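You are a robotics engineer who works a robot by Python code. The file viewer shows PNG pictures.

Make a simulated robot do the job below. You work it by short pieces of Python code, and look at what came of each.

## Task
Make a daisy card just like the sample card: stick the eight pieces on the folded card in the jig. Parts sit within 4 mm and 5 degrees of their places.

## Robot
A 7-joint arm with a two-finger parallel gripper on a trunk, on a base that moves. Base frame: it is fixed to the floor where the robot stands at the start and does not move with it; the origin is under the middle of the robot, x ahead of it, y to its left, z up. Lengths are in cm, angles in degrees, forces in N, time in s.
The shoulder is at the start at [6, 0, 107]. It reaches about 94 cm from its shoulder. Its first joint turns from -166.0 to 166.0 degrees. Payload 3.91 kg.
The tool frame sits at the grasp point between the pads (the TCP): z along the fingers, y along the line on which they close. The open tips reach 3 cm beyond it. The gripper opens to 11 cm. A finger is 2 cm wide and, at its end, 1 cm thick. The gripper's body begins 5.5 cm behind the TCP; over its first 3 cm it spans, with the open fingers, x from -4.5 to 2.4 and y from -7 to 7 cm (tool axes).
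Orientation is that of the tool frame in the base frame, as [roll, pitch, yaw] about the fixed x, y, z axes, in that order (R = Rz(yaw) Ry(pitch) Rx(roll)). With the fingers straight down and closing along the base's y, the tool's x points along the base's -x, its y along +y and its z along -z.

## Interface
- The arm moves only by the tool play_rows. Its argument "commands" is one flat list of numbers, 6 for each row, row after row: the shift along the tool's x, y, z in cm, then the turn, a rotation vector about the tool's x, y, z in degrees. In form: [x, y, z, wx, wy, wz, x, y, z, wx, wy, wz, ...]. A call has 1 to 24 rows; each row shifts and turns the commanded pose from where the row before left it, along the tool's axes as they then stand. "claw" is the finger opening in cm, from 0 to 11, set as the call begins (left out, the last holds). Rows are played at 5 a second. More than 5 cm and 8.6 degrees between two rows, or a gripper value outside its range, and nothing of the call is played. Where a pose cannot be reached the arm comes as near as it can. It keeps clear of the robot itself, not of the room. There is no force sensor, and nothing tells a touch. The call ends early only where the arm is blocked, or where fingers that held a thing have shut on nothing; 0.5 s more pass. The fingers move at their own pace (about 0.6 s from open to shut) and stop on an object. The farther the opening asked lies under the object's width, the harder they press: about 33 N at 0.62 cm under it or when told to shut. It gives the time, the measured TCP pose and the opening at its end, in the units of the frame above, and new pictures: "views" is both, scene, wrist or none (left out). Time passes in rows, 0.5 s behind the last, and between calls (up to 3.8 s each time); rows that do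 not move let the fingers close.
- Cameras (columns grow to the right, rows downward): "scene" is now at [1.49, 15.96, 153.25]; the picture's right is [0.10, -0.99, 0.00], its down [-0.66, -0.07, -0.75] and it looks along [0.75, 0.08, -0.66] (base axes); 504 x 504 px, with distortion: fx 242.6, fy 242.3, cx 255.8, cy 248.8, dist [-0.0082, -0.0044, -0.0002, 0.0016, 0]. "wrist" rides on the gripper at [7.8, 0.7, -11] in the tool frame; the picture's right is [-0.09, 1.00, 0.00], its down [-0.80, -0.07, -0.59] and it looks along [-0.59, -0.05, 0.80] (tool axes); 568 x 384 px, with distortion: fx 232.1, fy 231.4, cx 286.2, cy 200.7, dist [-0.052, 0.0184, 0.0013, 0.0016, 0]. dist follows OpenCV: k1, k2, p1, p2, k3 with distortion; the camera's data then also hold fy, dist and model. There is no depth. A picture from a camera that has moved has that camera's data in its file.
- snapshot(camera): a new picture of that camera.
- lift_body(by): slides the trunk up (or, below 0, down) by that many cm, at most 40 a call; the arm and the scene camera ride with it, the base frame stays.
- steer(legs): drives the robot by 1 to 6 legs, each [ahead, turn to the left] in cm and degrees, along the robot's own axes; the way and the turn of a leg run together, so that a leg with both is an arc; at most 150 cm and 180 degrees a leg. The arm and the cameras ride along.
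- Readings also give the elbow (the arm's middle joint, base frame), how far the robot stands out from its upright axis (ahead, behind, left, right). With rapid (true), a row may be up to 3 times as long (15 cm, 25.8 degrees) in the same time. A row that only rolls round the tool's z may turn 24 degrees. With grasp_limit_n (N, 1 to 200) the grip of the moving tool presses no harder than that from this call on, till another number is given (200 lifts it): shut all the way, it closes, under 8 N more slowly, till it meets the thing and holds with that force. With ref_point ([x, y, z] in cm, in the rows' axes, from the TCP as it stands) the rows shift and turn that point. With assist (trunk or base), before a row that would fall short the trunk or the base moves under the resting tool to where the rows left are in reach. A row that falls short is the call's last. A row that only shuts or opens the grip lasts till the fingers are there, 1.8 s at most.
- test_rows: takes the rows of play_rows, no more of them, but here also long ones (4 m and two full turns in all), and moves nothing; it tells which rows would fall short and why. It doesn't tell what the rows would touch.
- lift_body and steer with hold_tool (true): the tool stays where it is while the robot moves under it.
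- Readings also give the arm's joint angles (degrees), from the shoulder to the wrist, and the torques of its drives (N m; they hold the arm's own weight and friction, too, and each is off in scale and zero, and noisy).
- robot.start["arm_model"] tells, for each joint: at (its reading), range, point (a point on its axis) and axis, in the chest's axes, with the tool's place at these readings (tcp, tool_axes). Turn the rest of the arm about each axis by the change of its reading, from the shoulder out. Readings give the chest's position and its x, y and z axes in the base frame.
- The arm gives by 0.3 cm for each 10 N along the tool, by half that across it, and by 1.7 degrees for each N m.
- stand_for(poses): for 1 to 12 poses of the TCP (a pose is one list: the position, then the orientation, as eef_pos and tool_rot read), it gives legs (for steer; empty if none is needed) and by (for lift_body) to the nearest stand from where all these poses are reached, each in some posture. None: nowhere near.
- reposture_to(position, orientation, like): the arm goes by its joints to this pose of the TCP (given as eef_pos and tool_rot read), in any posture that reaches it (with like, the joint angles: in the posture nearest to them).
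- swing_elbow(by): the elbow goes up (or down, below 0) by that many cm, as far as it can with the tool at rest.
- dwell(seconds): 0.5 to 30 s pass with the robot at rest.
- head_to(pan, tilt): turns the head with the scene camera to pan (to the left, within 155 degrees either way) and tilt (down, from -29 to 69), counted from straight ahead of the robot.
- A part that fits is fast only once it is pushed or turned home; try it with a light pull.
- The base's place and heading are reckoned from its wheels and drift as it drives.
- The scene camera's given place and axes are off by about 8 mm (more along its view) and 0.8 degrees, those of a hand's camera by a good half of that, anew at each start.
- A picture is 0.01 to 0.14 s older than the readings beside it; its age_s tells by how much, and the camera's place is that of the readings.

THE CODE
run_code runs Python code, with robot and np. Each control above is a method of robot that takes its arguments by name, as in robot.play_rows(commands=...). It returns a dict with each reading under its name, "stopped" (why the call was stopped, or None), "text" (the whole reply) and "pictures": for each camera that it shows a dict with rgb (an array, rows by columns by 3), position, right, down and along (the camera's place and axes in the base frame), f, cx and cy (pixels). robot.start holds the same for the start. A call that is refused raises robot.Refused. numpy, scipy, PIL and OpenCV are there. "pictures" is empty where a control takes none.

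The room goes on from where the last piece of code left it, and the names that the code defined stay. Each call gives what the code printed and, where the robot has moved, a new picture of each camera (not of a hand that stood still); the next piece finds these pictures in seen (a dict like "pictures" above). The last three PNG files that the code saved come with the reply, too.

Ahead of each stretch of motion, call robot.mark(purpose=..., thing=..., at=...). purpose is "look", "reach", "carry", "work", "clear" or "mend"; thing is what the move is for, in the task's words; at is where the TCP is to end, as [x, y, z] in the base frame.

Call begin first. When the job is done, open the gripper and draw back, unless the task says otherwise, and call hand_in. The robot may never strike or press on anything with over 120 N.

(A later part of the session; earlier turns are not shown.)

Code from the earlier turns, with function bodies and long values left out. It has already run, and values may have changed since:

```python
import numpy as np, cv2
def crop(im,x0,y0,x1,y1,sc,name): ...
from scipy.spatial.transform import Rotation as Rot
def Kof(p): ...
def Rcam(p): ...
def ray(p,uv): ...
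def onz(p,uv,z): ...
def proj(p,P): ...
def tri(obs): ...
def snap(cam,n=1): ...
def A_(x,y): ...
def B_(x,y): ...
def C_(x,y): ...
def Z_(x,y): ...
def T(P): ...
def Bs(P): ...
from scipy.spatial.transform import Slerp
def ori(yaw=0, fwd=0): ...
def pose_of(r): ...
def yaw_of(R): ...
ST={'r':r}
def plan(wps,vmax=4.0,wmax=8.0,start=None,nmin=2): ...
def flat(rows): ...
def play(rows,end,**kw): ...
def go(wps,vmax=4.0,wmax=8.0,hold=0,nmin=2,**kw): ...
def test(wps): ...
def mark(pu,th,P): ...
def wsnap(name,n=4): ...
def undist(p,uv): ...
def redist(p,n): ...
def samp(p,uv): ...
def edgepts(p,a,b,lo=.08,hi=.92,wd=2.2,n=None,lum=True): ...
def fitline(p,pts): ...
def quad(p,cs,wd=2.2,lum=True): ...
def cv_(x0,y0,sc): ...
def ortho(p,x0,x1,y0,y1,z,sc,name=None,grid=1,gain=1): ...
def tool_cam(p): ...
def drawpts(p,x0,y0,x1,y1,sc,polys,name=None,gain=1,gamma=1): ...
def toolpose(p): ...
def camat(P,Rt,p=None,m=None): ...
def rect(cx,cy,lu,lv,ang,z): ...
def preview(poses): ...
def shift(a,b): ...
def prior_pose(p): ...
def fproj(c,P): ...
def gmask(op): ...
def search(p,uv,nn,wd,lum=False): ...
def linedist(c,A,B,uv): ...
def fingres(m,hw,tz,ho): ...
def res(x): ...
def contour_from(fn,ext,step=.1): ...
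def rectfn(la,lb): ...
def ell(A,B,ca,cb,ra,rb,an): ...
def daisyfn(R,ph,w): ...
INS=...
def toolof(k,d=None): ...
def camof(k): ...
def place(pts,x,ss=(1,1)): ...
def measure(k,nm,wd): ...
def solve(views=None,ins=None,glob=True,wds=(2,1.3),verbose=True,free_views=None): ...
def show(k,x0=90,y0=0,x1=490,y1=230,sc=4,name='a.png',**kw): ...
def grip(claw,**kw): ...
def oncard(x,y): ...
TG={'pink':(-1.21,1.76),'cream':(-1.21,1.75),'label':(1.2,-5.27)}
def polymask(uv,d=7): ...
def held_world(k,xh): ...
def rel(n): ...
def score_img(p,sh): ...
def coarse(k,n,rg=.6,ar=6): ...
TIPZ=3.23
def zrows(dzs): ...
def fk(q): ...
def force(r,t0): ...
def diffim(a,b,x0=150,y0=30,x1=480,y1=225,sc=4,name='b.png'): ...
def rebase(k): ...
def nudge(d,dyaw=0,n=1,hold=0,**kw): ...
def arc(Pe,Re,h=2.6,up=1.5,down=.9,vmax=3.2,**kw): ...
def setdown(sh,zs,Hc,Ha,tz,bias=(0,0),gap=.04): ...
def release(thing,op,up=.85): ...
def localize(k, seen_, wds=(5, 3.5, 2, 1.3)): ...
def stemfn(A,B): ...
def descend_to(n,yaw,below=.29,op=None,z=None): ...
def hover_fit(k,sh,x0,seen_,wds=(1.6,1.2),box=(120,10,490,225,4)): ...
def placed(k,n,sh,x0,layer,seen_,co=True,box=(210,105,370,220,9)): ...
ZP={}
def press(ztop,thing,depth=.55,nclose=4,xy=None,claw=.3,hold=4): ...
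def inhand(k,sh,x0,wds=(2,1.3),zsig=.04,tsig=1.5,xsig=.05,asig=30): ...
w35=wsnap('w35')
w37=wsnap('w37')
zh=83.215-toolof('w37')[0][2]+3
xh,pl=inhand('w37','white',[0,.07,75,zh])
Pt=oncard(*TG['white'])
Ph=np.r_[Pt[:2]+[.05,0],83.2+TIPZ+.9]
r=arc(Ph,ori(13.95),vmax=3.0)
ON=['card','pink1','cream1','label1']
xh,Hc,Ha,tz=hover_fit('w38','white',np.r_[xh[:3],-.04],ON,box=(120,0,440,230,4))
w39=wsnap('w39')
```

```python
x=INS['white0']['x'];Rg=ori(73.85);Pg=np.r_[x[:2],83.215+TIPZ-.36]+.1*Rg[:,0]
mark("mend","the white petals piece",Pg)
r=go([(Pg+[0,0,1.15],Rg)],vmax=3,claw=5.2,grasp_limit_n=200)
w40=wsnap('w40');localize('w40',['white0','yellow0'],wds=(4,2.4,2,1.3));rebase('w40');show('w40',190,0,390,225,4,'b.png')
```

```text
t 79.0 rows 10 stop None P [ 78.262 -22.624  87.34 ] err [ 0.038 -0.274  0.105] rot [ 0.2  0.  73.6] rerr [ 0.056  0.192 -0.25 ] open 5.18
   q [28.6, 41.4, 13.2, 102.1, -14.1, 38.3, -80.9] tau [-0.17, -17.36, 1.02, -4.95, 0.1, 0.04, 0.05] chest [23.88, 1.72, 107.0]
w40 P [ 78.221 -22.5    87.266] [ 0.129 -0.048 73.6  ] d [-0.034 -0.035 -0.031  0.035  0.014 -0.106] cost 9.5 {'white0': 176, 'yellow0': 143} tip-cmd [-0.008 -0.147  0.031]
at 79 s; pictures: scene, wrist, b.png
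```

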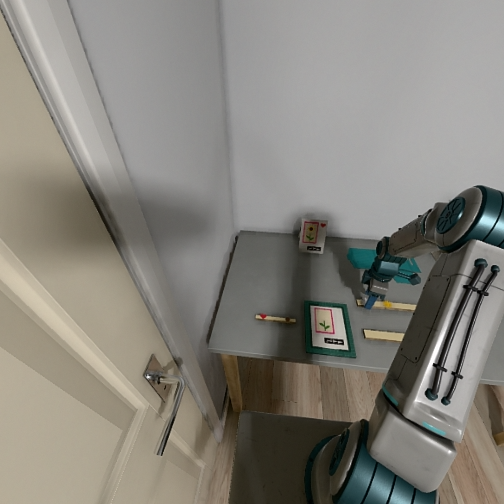

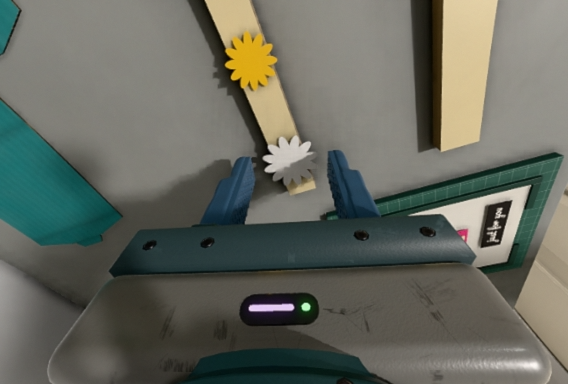

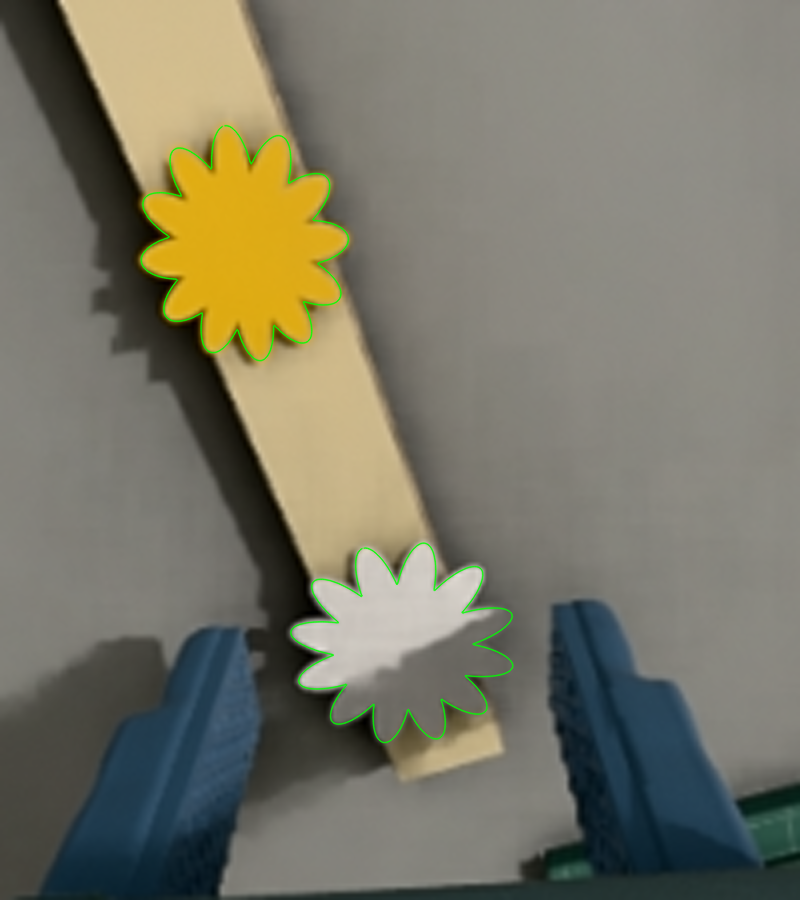

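```python
r=descend_to('white0',73.95,z=83.215,op=4.7,below=.36)
r=grip(0,grasp_limit_n=5)
w41=wsnap('w41');localize('w41',['yellow0'],wds=(2.4,2,1.3));rebase('w41');zh=83.215-toolof('w41')[0][2]+3;print(zh,force(r,w40['r']['joint torques']))
xh,pl=inhand('w41','white',[0,.1,15,zh]);drawpts(w41,220,120,360,220,9,[pl],'a.png');
```

```text
move [ 0.003  0.151 -1.181]
t 79.9 rows 3 stop None P [ 78.288 -22.358  86.03 ] err [ 0.063 -0.009 -0.055] rot [ 0.2  0.  74.1] rerr [-0.026  0.082  0.15 ] open 4.64
   q [28.3, 42.8, 12.9, 102.1, -14.6, 37.0, -80.9] tau [0.39, -17.17, 1.07, -4.88, 0.02, -0.05, 0.03] chest [23.88, 1.72, 107.0]
t 81.1 rows 1 stop None P [ 78.43  -22.438  86.18 ] err [ 0.206 -0.088  0.095] rot [ 0.2  0.  74.1] rerr [-0.026  0.082  0.15 ] open 4.02
   q [28.3, 42.7, 13.0, 102.1, -14.6, 37.1, -80.9] tau [0.08, -16.6, 1.07, -5.21, 0.02, 0.0, 0.02] chest [23.89, 1.72, 107.0]
w41 P [ 78.269 -22.367  86.091] [ 0.179 -0.029 74.081] d [-0.05   0.021 -0.041  0.002  0.009  0.046] cost 4.8 {'yellow0': 143} tip-cmd [ 0.042 -0.018  0.006]
0.12361076917903802 [-0.4  0.4  1.1]
in hand white [ 0.009  0.135 14.956  0.138  0.465 -0.101] 149 5.3
at 81 s; pictures: scene, wrist, a.png
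```

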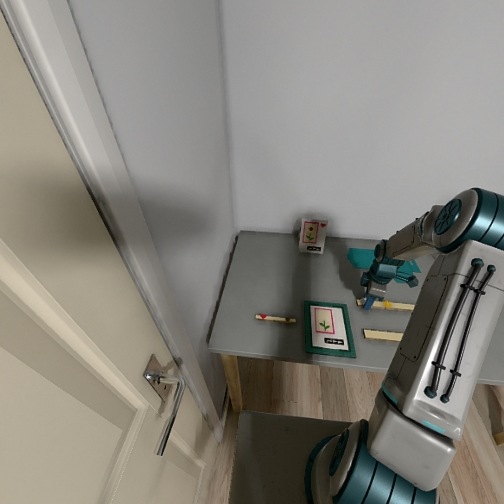

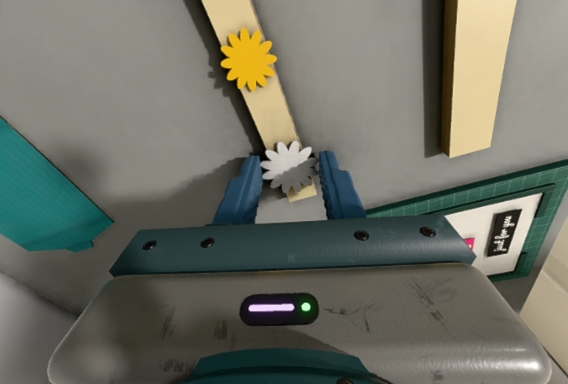

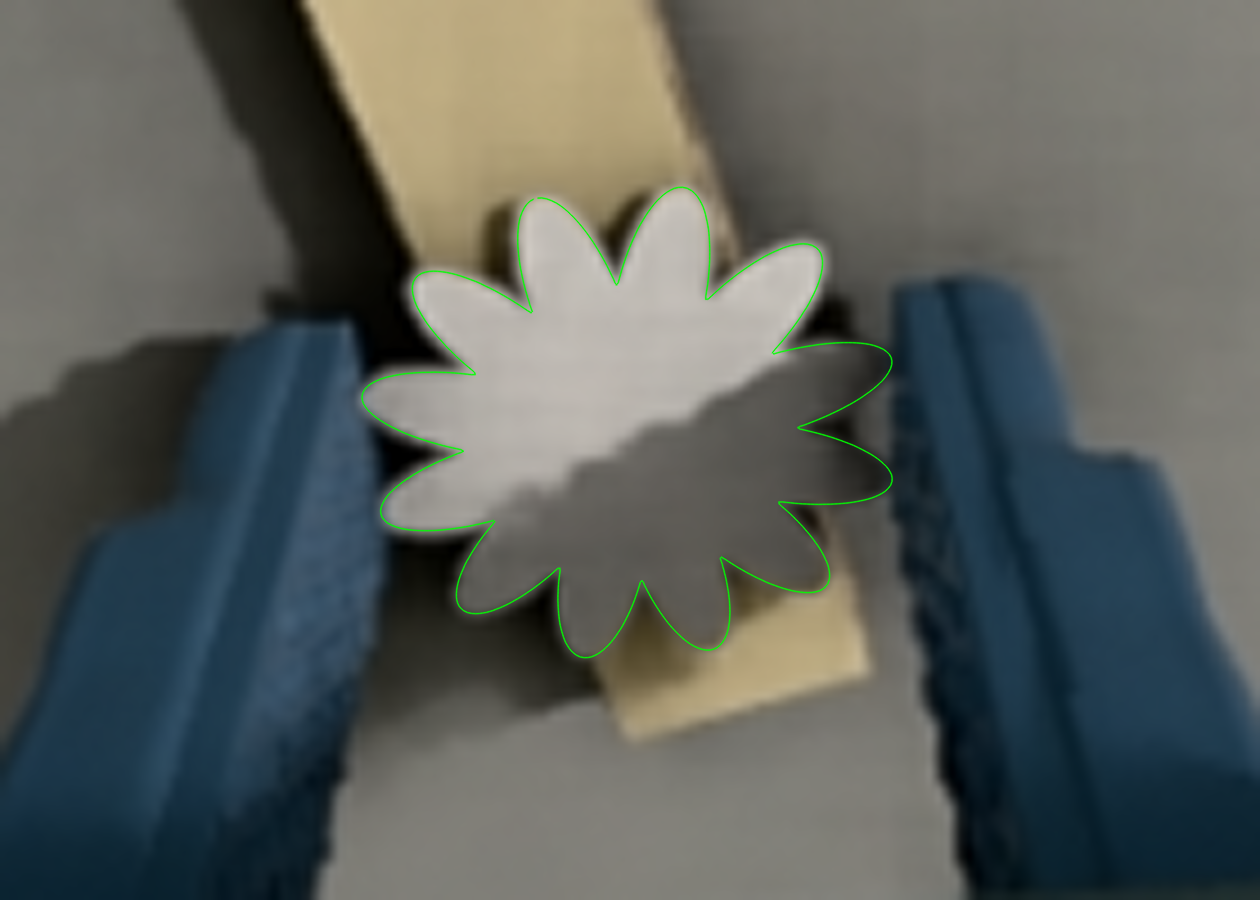

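```python
def carry(Pe,Re,h=2.4,down=.9,vmax=3.2,**kw):
    P0,Rc=ST['cmd'];P0=P0+[0,0,.5];Pe=np.array(Pe,float);dh=np.r_[(Pe-P0)[:2],0];u_=dh/np.linalg.norm(dh)
    sl=Slerp([0,1],Rot.from_matrix([Rc,Re]));M=(P0+Pe)/2;M[2]=max(P0[2]+h,Pe[2]+down+.5)
    rows,end=plan([(P0+[0,0,1.1]+.1*u_,Rc),(M,sl(.5).as_matrix()),(Pe+[0,0,down]-.15*u_,Re),(Pe,Re)],vmax,start=(P0,Rc))
    r=play(np.r_[-zrows([.13,.37]),rows],end,**kw)
    if r['stopped']:r['contact']=True;ST['cmd']=pose_of(r);raise RuntimeError(r['stopped'])
    return r
Pt=oncard(*TG['white']);Ph=np.r_[Pt[:2]+[.0,-.1],83.44+TIPZ+.75]
mark("carry","the white petals piece",Ph-[0,0,.7])
r=carry(Ph,ori(73.95),vmax=3.0)
w42=wsnap('w42')
xh,Hc,Ha,tz=hover_fit('w42','white',np.r_[xh[:3],.13],ON,box=(150,0,520,230,4))
```

```text
t 83.7 rows 11 stop None P [71.862 -6.87  87.24 ] err [ 0.115  0.166 -0.18 ] rot [ 0.1  0.1 74.1] rerr [-0.069  0.124  0.15 ] open 4.02
   q [12.1, 32.6, 12.7, 121.0, -14.7, 28.0, -62.2] tau [0.4, -14.12, 0.78, -4.48, 0.05, -0.01, 0.01] chest [23.89, 1.73, 107.0]
in hand white [ 0.005  0.134 14.937  0.14   0.294 -0.308] 149 4.4
w42 P [71.809 -7.027 87.345] [ 0.08   0.012 74.064] d [-0.001 -0.096 -0.003  0.028  0.018  0.035] cost 20.2 {'card': 188, 'pink1': 109, 'cream1': 98, 'label1': 107} tip-cmd [ 0.057  0.01  -0.075]
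held [71.847 -6.899 84.485] -0.9997549457390384 tip 84.12453602997469 target [71.748 -6.936 82.724]
at 84 s; pictures: scene, wrist, a.png, c.png
```

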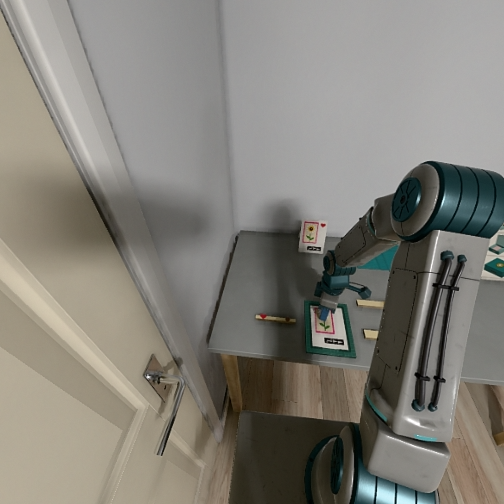

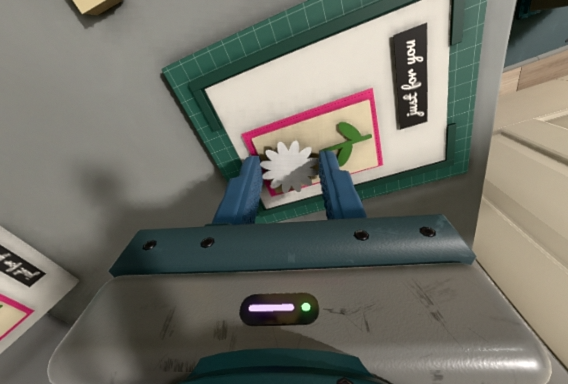

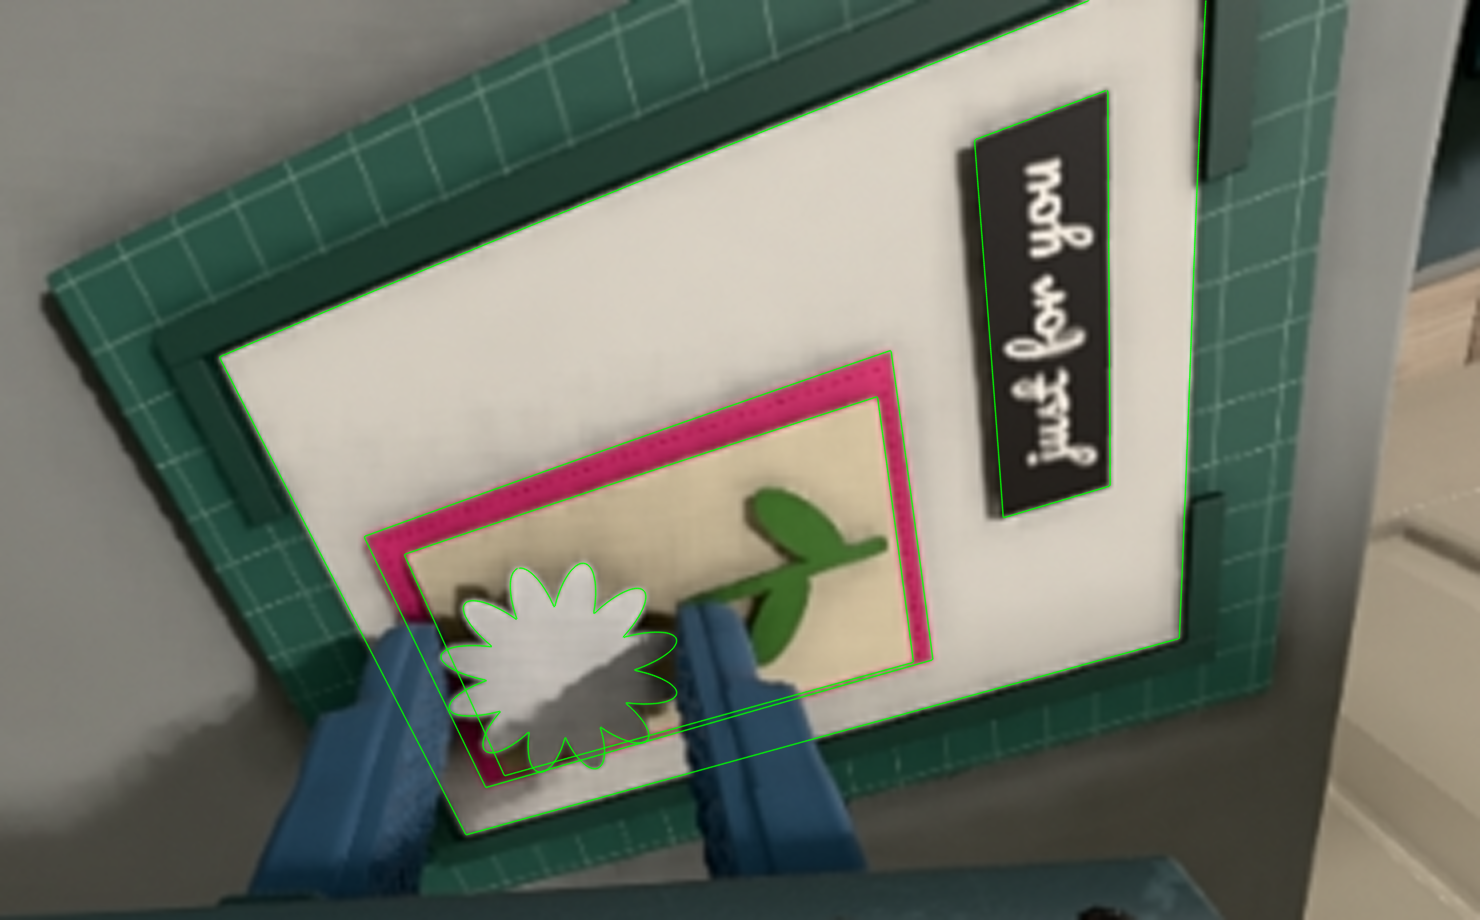

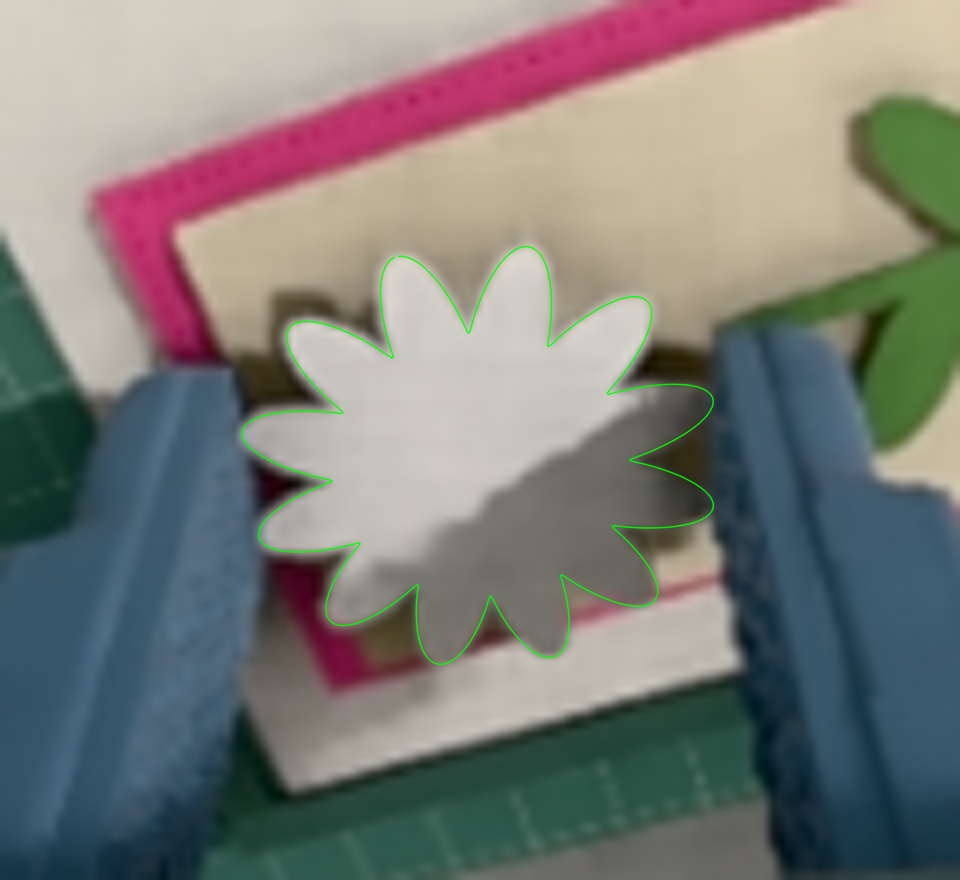

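```python
r=setdown('white',83.44,Hc,Ha,tz,bias=(0.0,0.0),gap=.02)
w43=wsnap('w43');xh,Hc,Ha,tz=hover_fit('w43','white',np.r_[xh[:3],.13],ON,box=(150,0,520,230,3));print(force(r,w42['r']['joint torques']))
```

```text
move [-0.099 -0.037 -0.665] -0.0842664802260844
t 84.6 rows 3 stop None P [71.751 -7.012 86.68 ] err [0.041 0.052 0.   ] rot [ 0.2  0.  74. ] rerr [0.045 0.112 0.021] open 4.02
   q [11.9, 33.3, 12.4, 121.1, -15.0, 27.0, -62.0] tau [-0.05, -13.95, 0.69, -4.21, 0.04, 0.06, 0.05] chest [23.89, 1.72, 107.0]
in hand white [ 0.008  0.135 14.893  0.139  0.433 -0.347] 155 4.0
w43 P [71.757 -7.122 86.711] [ 0.063 -0.044 74.059] d [ 0.025 -0.076  0.019  0.018 -0.078  0.068] cost 20.0 {'card': 187, 'pink1': 108, 'cream1': 107, 'label1': 101} tip-cmd [ 0.049 -0.055  0.031]
held [71.799 -6.991 83.85 ] -1.0480331102855942 tip 83.49111361992318 target [71.748 -6.936 82.724]
[ 0.3 -0.1  0.3]
at 85 s; pictures: scene, wrist, a.png, c.png
```

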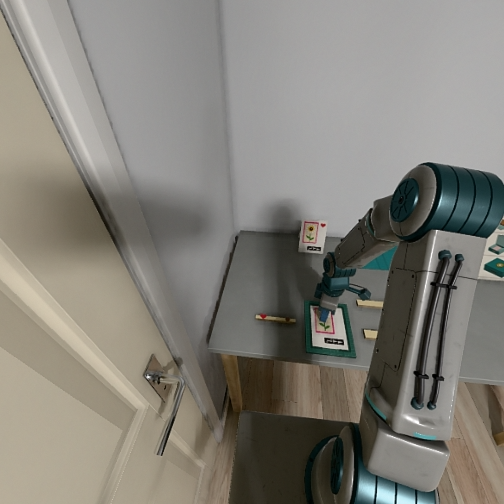

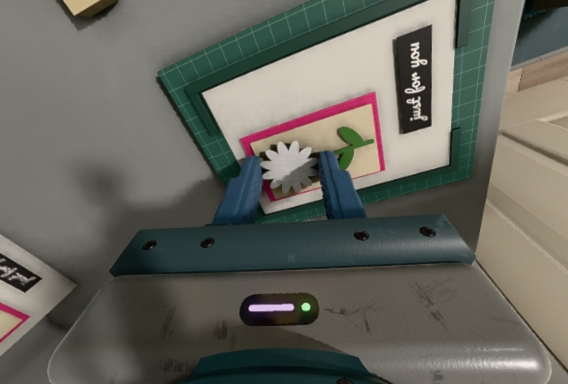

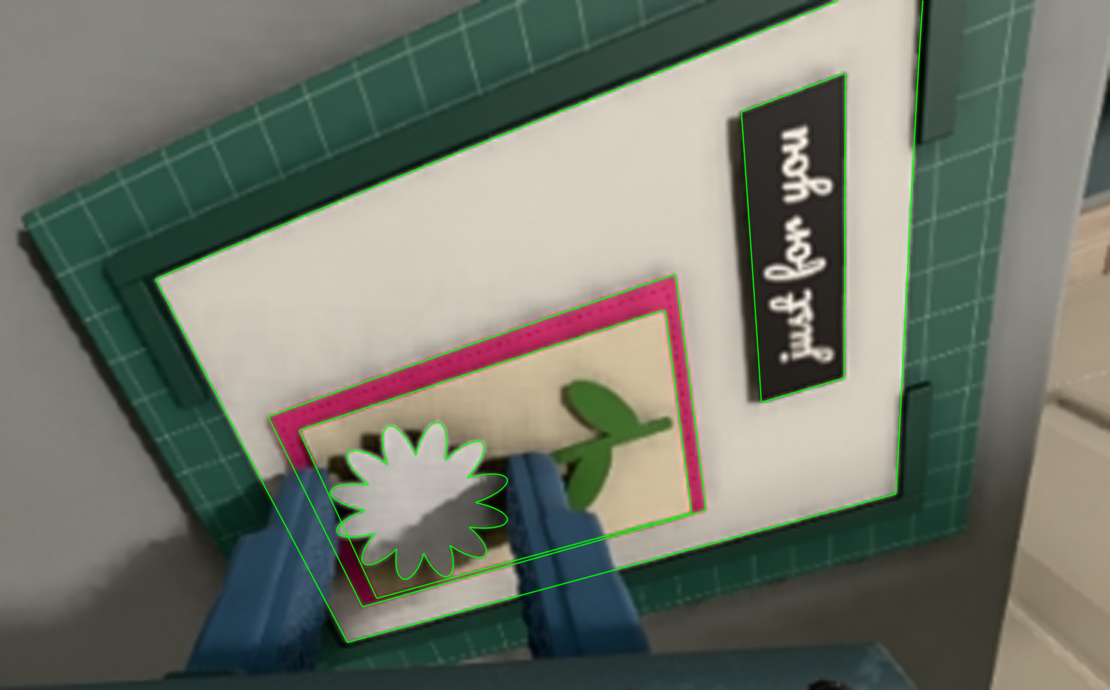

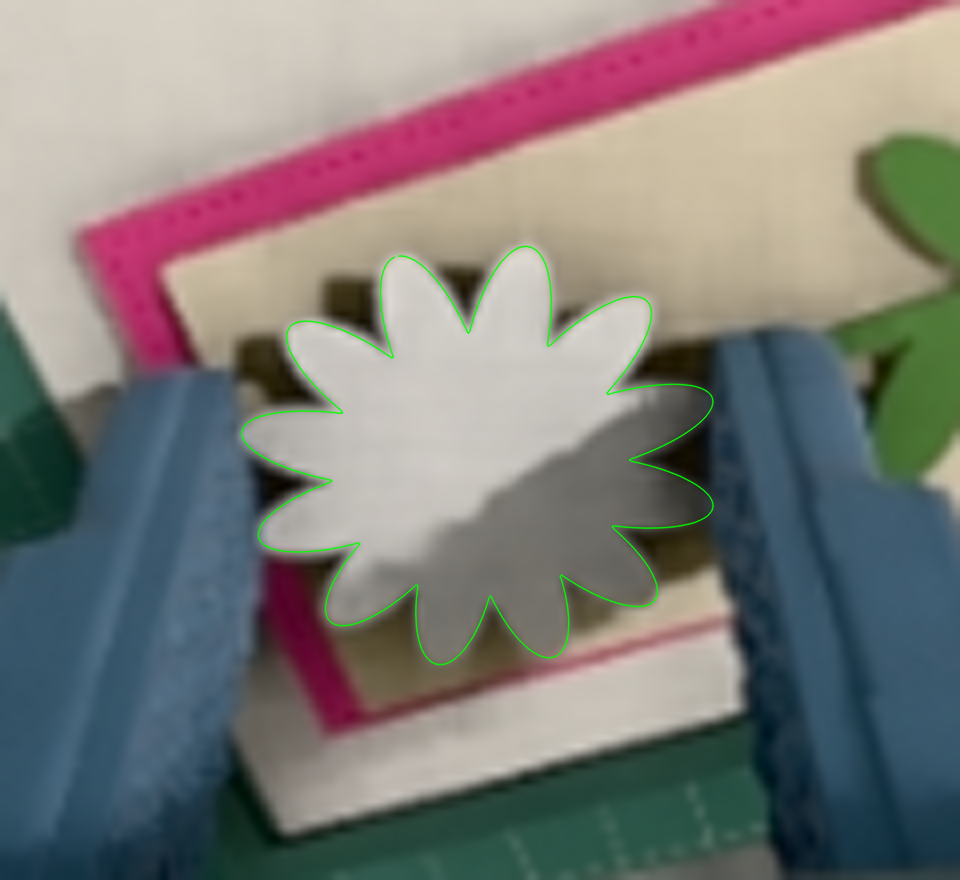

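```python
r=release("the white petals piece",4.5,up=.6)
w44=wsnap('w44');placed('w44','white1','white',[Hc[0],Hc[1],Ha,83.44],3,ON)
```

```text
t 86.1 rows 5 stop None P [71.589 -7.147 87.2  ] err [-0.168 -0.026 -0.111] rot [ 0.2  0.  74. ] rerr [-0.004  0.144 -0.059] open 4.5
   q [12.2, 32.6, 12.7, 121.2, -14.7, 27.7, -62.2] tau [0.23, -14.05, 0.89, -4.31, 0.08, 0.11, 0.04] chest [23.89, 1.73, 107.0]
w44 P [71.695 -7.119 87.29 ] [ 0.099 -0.035 74.06 ] d [ 0.005 -0.008  0.03   0.008 -0.029  0.033] cost 23.7 {'card': 191, 'pink1': 112, 'cream1': 123, 'label1': 113} tip-cmd [-0.064  0.003 -0.021]
coarse white1 0.58 [0. 0. 0. 0.]
white1 [71.803 -6.992 -0.988 83.436] +- [0.008 0.012 0.202 0.019]
{('w44', 'card'): (190, 0.07), ('w44', 'pink1'): (114, 0.05), ('w44', 'cream1'): (112, 0.14), ('w44', 'label1'): (112, 0.1), ('w44', 'white1'): (182, 0.1)}
white1 err mm: right 0.5 up 0.6  turn 0.1  height 7.1
at 86 s; pictures: scene, wrist, a.png, b.png
```

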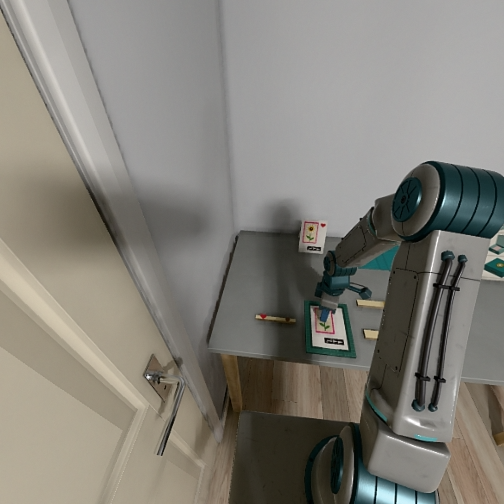

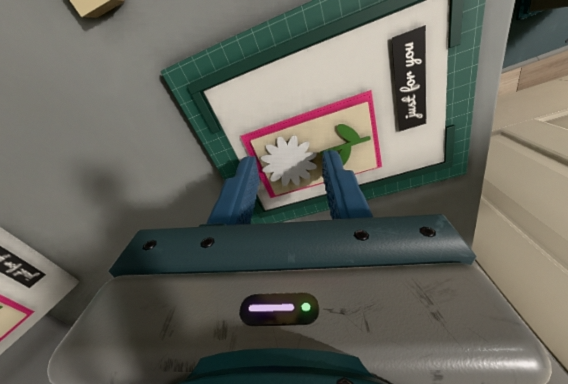

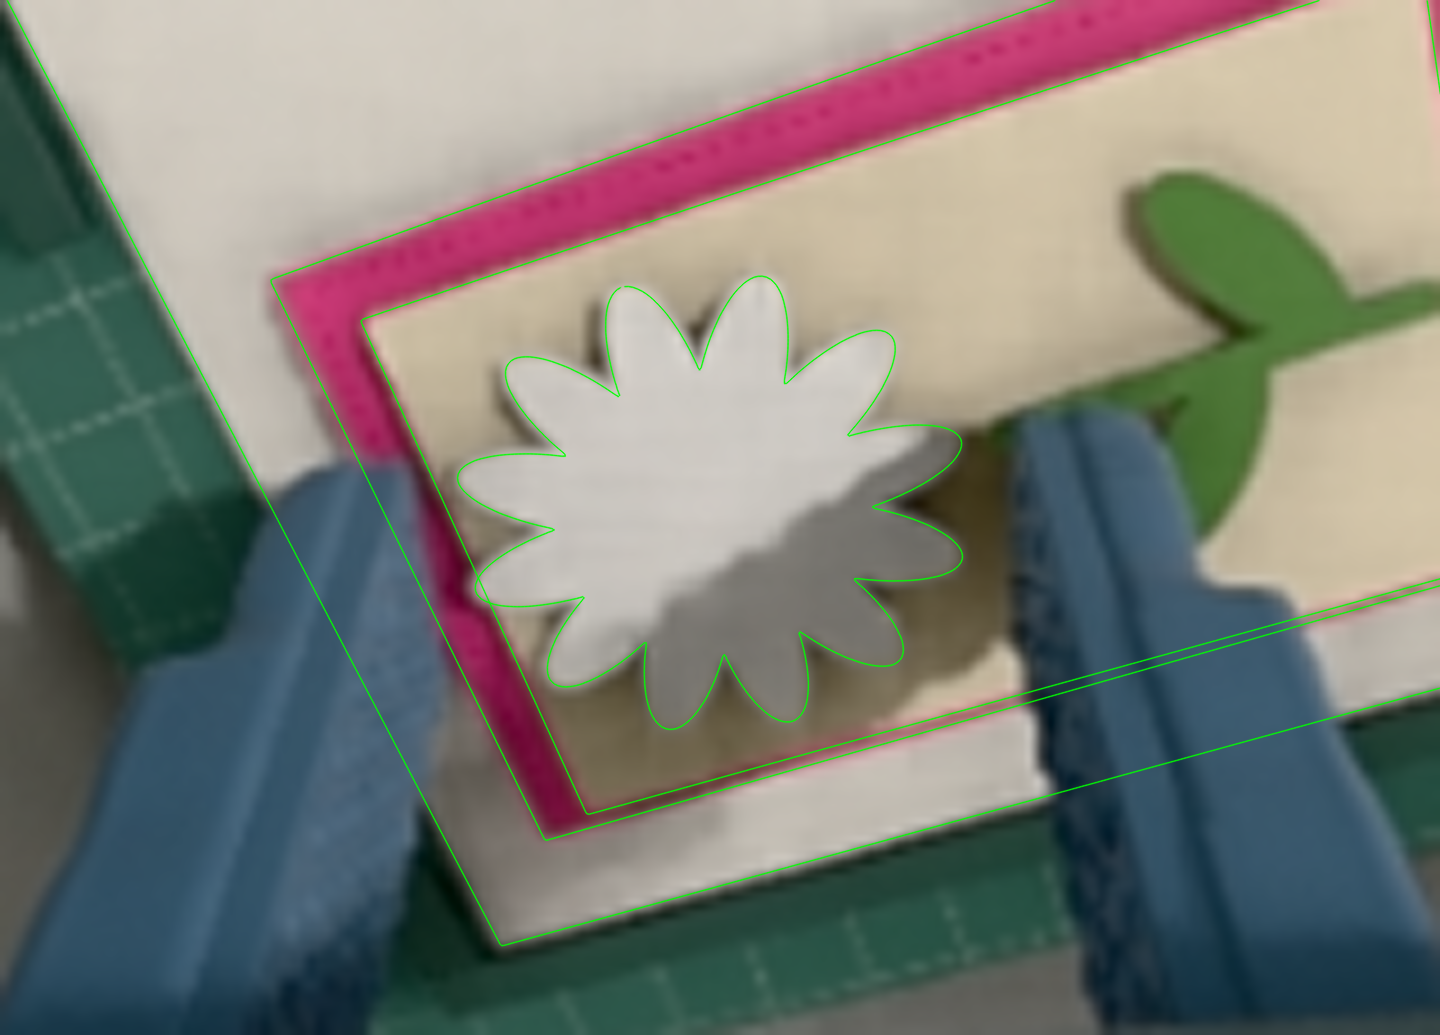

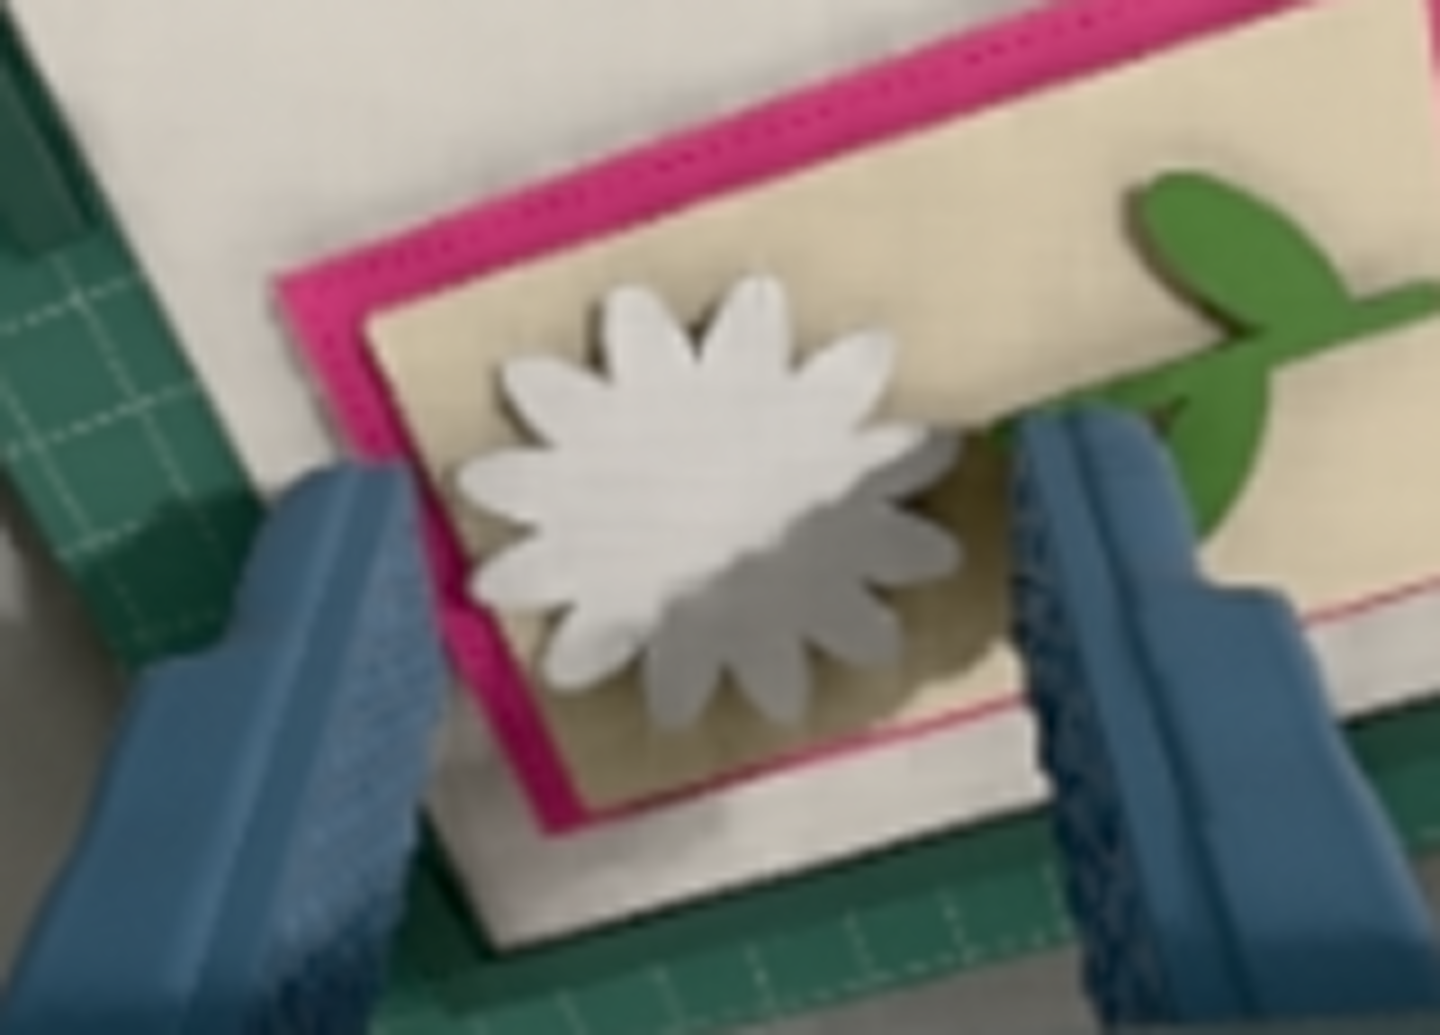

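```python
r=press(83.44,"the white petals piece",xy=INS['white1']['x'][:2],depth=.6,nclose=4,hold=5)
w45=wsnap('w45');localize('w45',ON);INS['white1']['views']+=['w45'];show('w45',190,105,410,225,5,'b.png',gamma=.8);INS['white1']['views'].remove('w45')
Fz=force(r,w44['r']['joint torques'])[2]
assert Fz>11
x=INS['yellow0']['x'];Pg=np.r_[x[:2],83.215+TIPZ-.36]
mark("reach","the yellow petals piece",Pg)
r=arc(Pg+[0,-.15,1.15],ori(88.95),h=4.0,up=2.0,down=.8,vmax=4.0,claw=4.2)
w46=wsnap('w46');camof('w46')
INS['yellowG']=dict(sh='yellow',x=x.copy(),views=['w46']);ZP['yellowG']=83.23
coarse('w46','yellowG',.4,2);solve(views=['w46'],ins=['yellowG'],glob=False,free_views=[]);rebase('w46');show('w46',200,100,380,225,7)
xh,_=inhand('w46','yellow',np.r_[INS['yellowG']['x'][:2]-toolof('w46')[0][:2],0,83.23-toolof('w46')[0][2]+3],zsig=.5,tsig=.2,xsig=5);print(83.23-toolof('w46')[0][2]+3)
```

```text
t 88.6 rows 12 stop None P [71.871 -7.    86.64 ] err [0.096 0.088 0.6  ] rot [-0.2  0.  73.9] rerr [-0.116 -0.278 -0.16 ] open 0.43
   q [11.7, 33.6, 12.3, 121.0, -15.2, 26.7, -61.8] tau [0.0, -9.61, 0.34, -1.75, 0.08, 0.12, 0.04] chest [23.82, 1.71, 107.0]
force est [ 0.4 -0.1 11.1]
w45 P [71.861 -7.062 86.622] [-0.181 -0.093 74.065] d [-0.009 -0.056 -0.005  0.049 -0.037  0.101] cost 21.0 {'card': 175, 'pink1': 105, 'cream1': 119, 'label1': 113} tip-cmd [0.1   0.025 0.582]
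t 90.9 rows 9 stop None P [ 78.113 -29.274  87.38 ] err [-0.009  0.109  0.145] rot [-0.2  0.3 88.6] rerr [-0.304 -0.194 -0.349] open 4.22
   q [38.0, 44.2, 17.4, 97.0, -18.8, 41.5, -99.6] tau [-0.06, -17.79, 1.42, -5.07, 0.01, -0.06, 0.07] chest [23.88, 1.71, 107.0]
coarse yellowG 0.51 [ 0.125 -0.1    0.     0.   ]
yellowG [ 78.185 -29.326  -1.067  83.23 ] +- [0.008 0.012 0.316 0.019]
{('w46', 'yellowG'): (142, 0.17)}
in hand yellow [ 0.065  0.016  0.136 -1.104  0.004 -0.014] 142 6.6
-1.1049721562742008
at 91 s; pictures: scene, wrist, b.png, a.png
```

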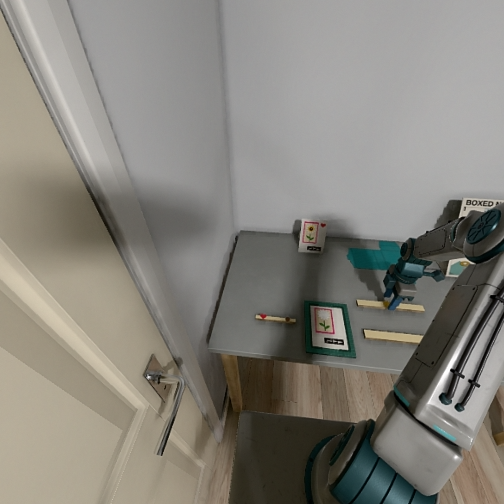

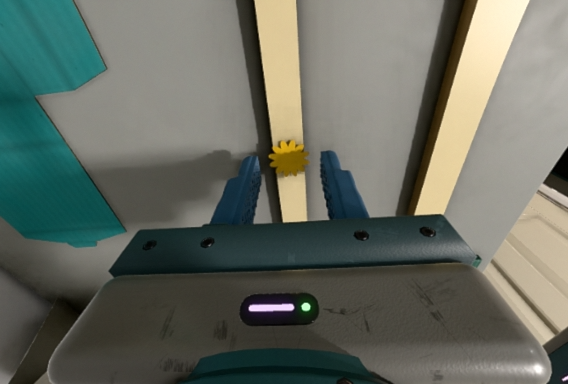

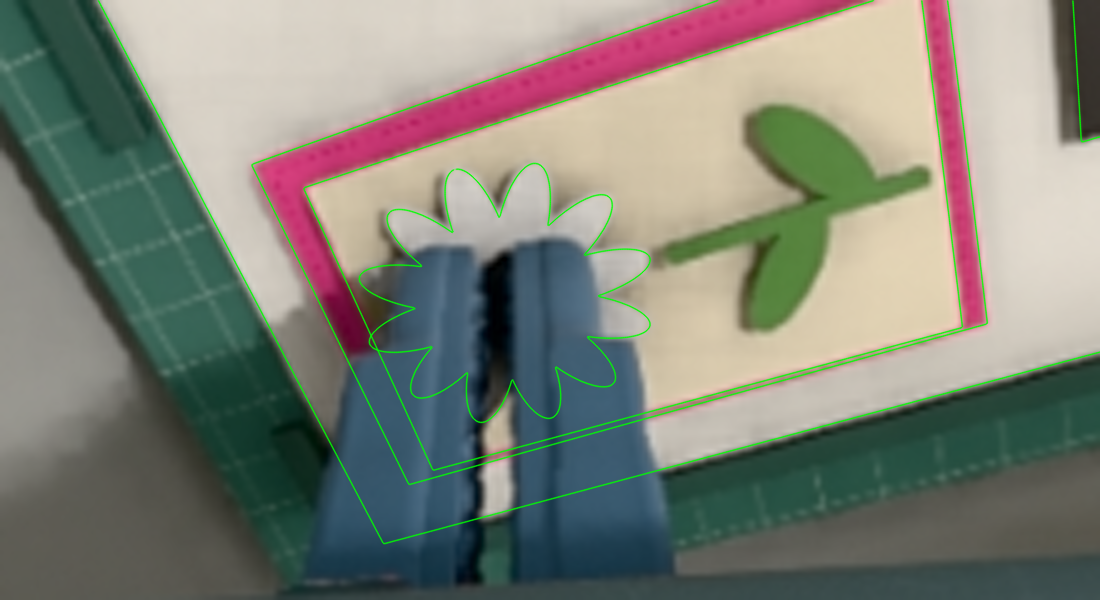

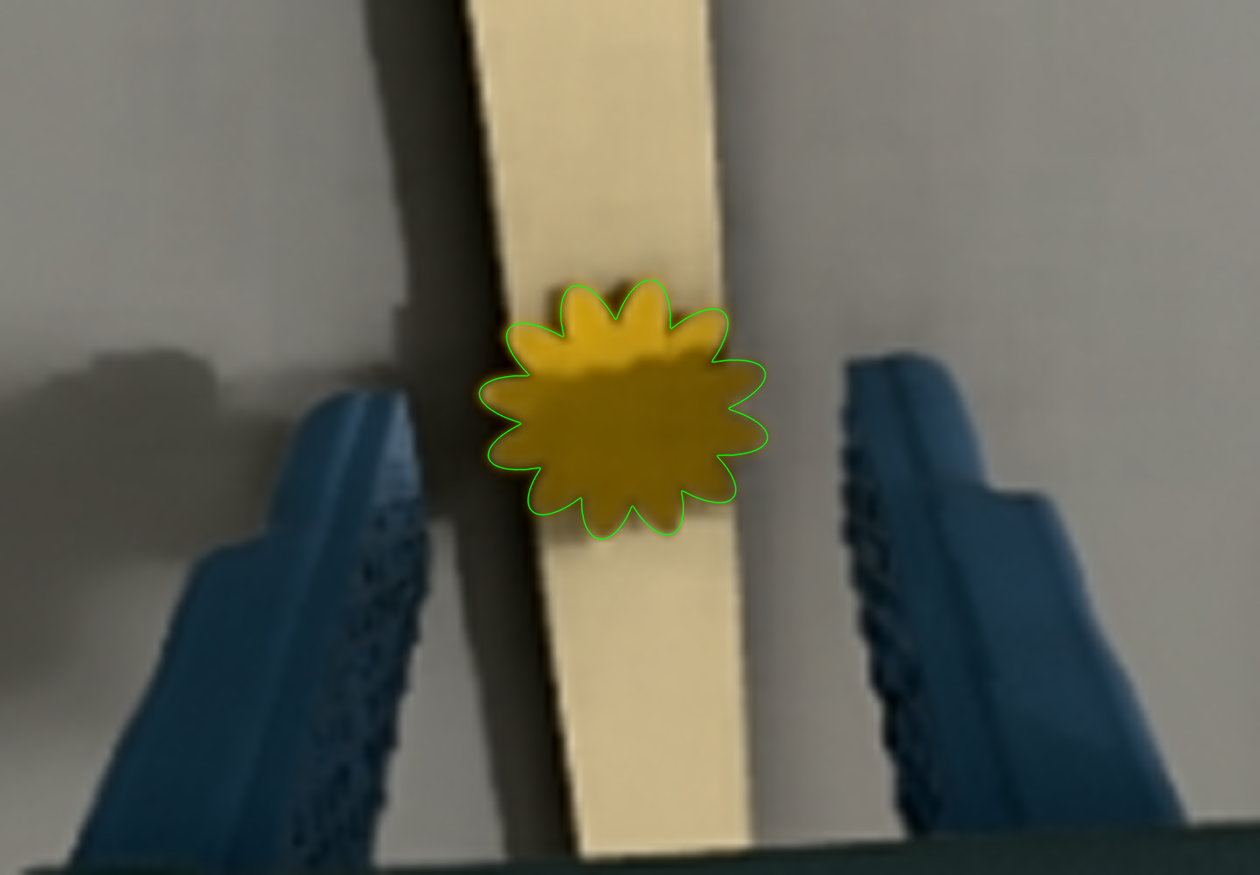

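```python
r=descend_to('yellowG',88.93,z=83.23,op=3.6,below=.35)
r=grip(0,grasp_limit_n=5)
w47=wsnap('w47');camof('w47');rebase('w47');zh=83.23-toolof('w47')[0][2]+3;print(zh)
xh,pl=inhand('w47','yellow',[0,.1,0,zh],zsig=.07);drawpts(w47,220,120,360,220,6,[pl],'b.png');zh=xh[3]
assert 2.85<r['opening']<3.12 and zh>.05
Pt=oncard(*TG['yellow']);Ph=np.r_[Pt[:2]+[.05,-.1],83.44+TIPZ+.75]
mark("carry","the yellow petals piece",Ph-[0,0,.7])
r=carry(Ph,ori(88.93),vmax=3.3)
w48=wsnap('w48')
xh,Hc,Ha,tz=hover_fit('w48','yellow',np.r_[xh[:3],zh],ON,box=(150,0,520,230,4))
```

```text
move [ 0.068 -0.097 -1.225]
t 91.7 rows 3 stop None P [ 78.175 -29.495  86.22 ] err [-0.008 -0.07   0.11 ] rot [ 0.1  0.4 88.7] rerr [-0.234  0.181 -0.231] open 3.59
   q [37.8, 45.5, 16.9, 96.9, -19.3, 40.2, -99.4] tau [0.17, -17.87, 1.57, -4.99, 0.02, -0.06, 0.07] chest [23.88, 1.71, 107.0]
t 93.0 rows 1 stop None P [ 78.226 -29.502  86.2  ] err [ 0.042 -0.076  0.09 ] rot [-0.1  0.5 89.1] rerr [-0.338 -0.019  0.17 ] open 2.92
   q [37.8, 45.6, 17.0, 96.9, -19.4, 40.2, -99.7] tau [0.17, -17.53, 1.44, -5.24, 0.03, 0.06, 0.05] chest [23.89, 1.72, 107.0]
0.04078151187118806
in hand yellow [ 0.01   0.157 -0.059  0.079  1.303 -0.187] 97 11.2
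t 95.9 rows 12 stop None P [71.88  -7.161 87.4  ] err [ 0.083 -0.125 -0.02 ] rot [ 0.   0.  88.9] rerr [-0.   -0.   -0.03] open 2.94
   q [15.7, 32.9, 16.8, 121.1, -19.3, 28.3, -73.2] tau [0.19, -14.43, 1.24, -4.0, 0.06, 0.01, 0.05] chest [23.88, 1.73, 107.0]
in hand yellow [ 0.006  0.158 -0.145  0.084  0.962  0.156] 105 6.7
w48 P [71.867 -7.139 87.382] [-0.086  0.006 89.035] d [ 0.021 -0.071 -0.034 -0.016 -0.079  0.111] cost 27.7 {'card': 198, 'pink1': 100, 'cream1': 112, 'label1': 118} tip-cmd [ 0.074 -0.104 -0.038]
held [71.88  -6.982 84.466] -1.1097192583327191 tip 84.16192758792718 target [71.748 -6.936 82.724]
at 96 s; pictures: scene, wrist, b.png, a.png, c.png
```

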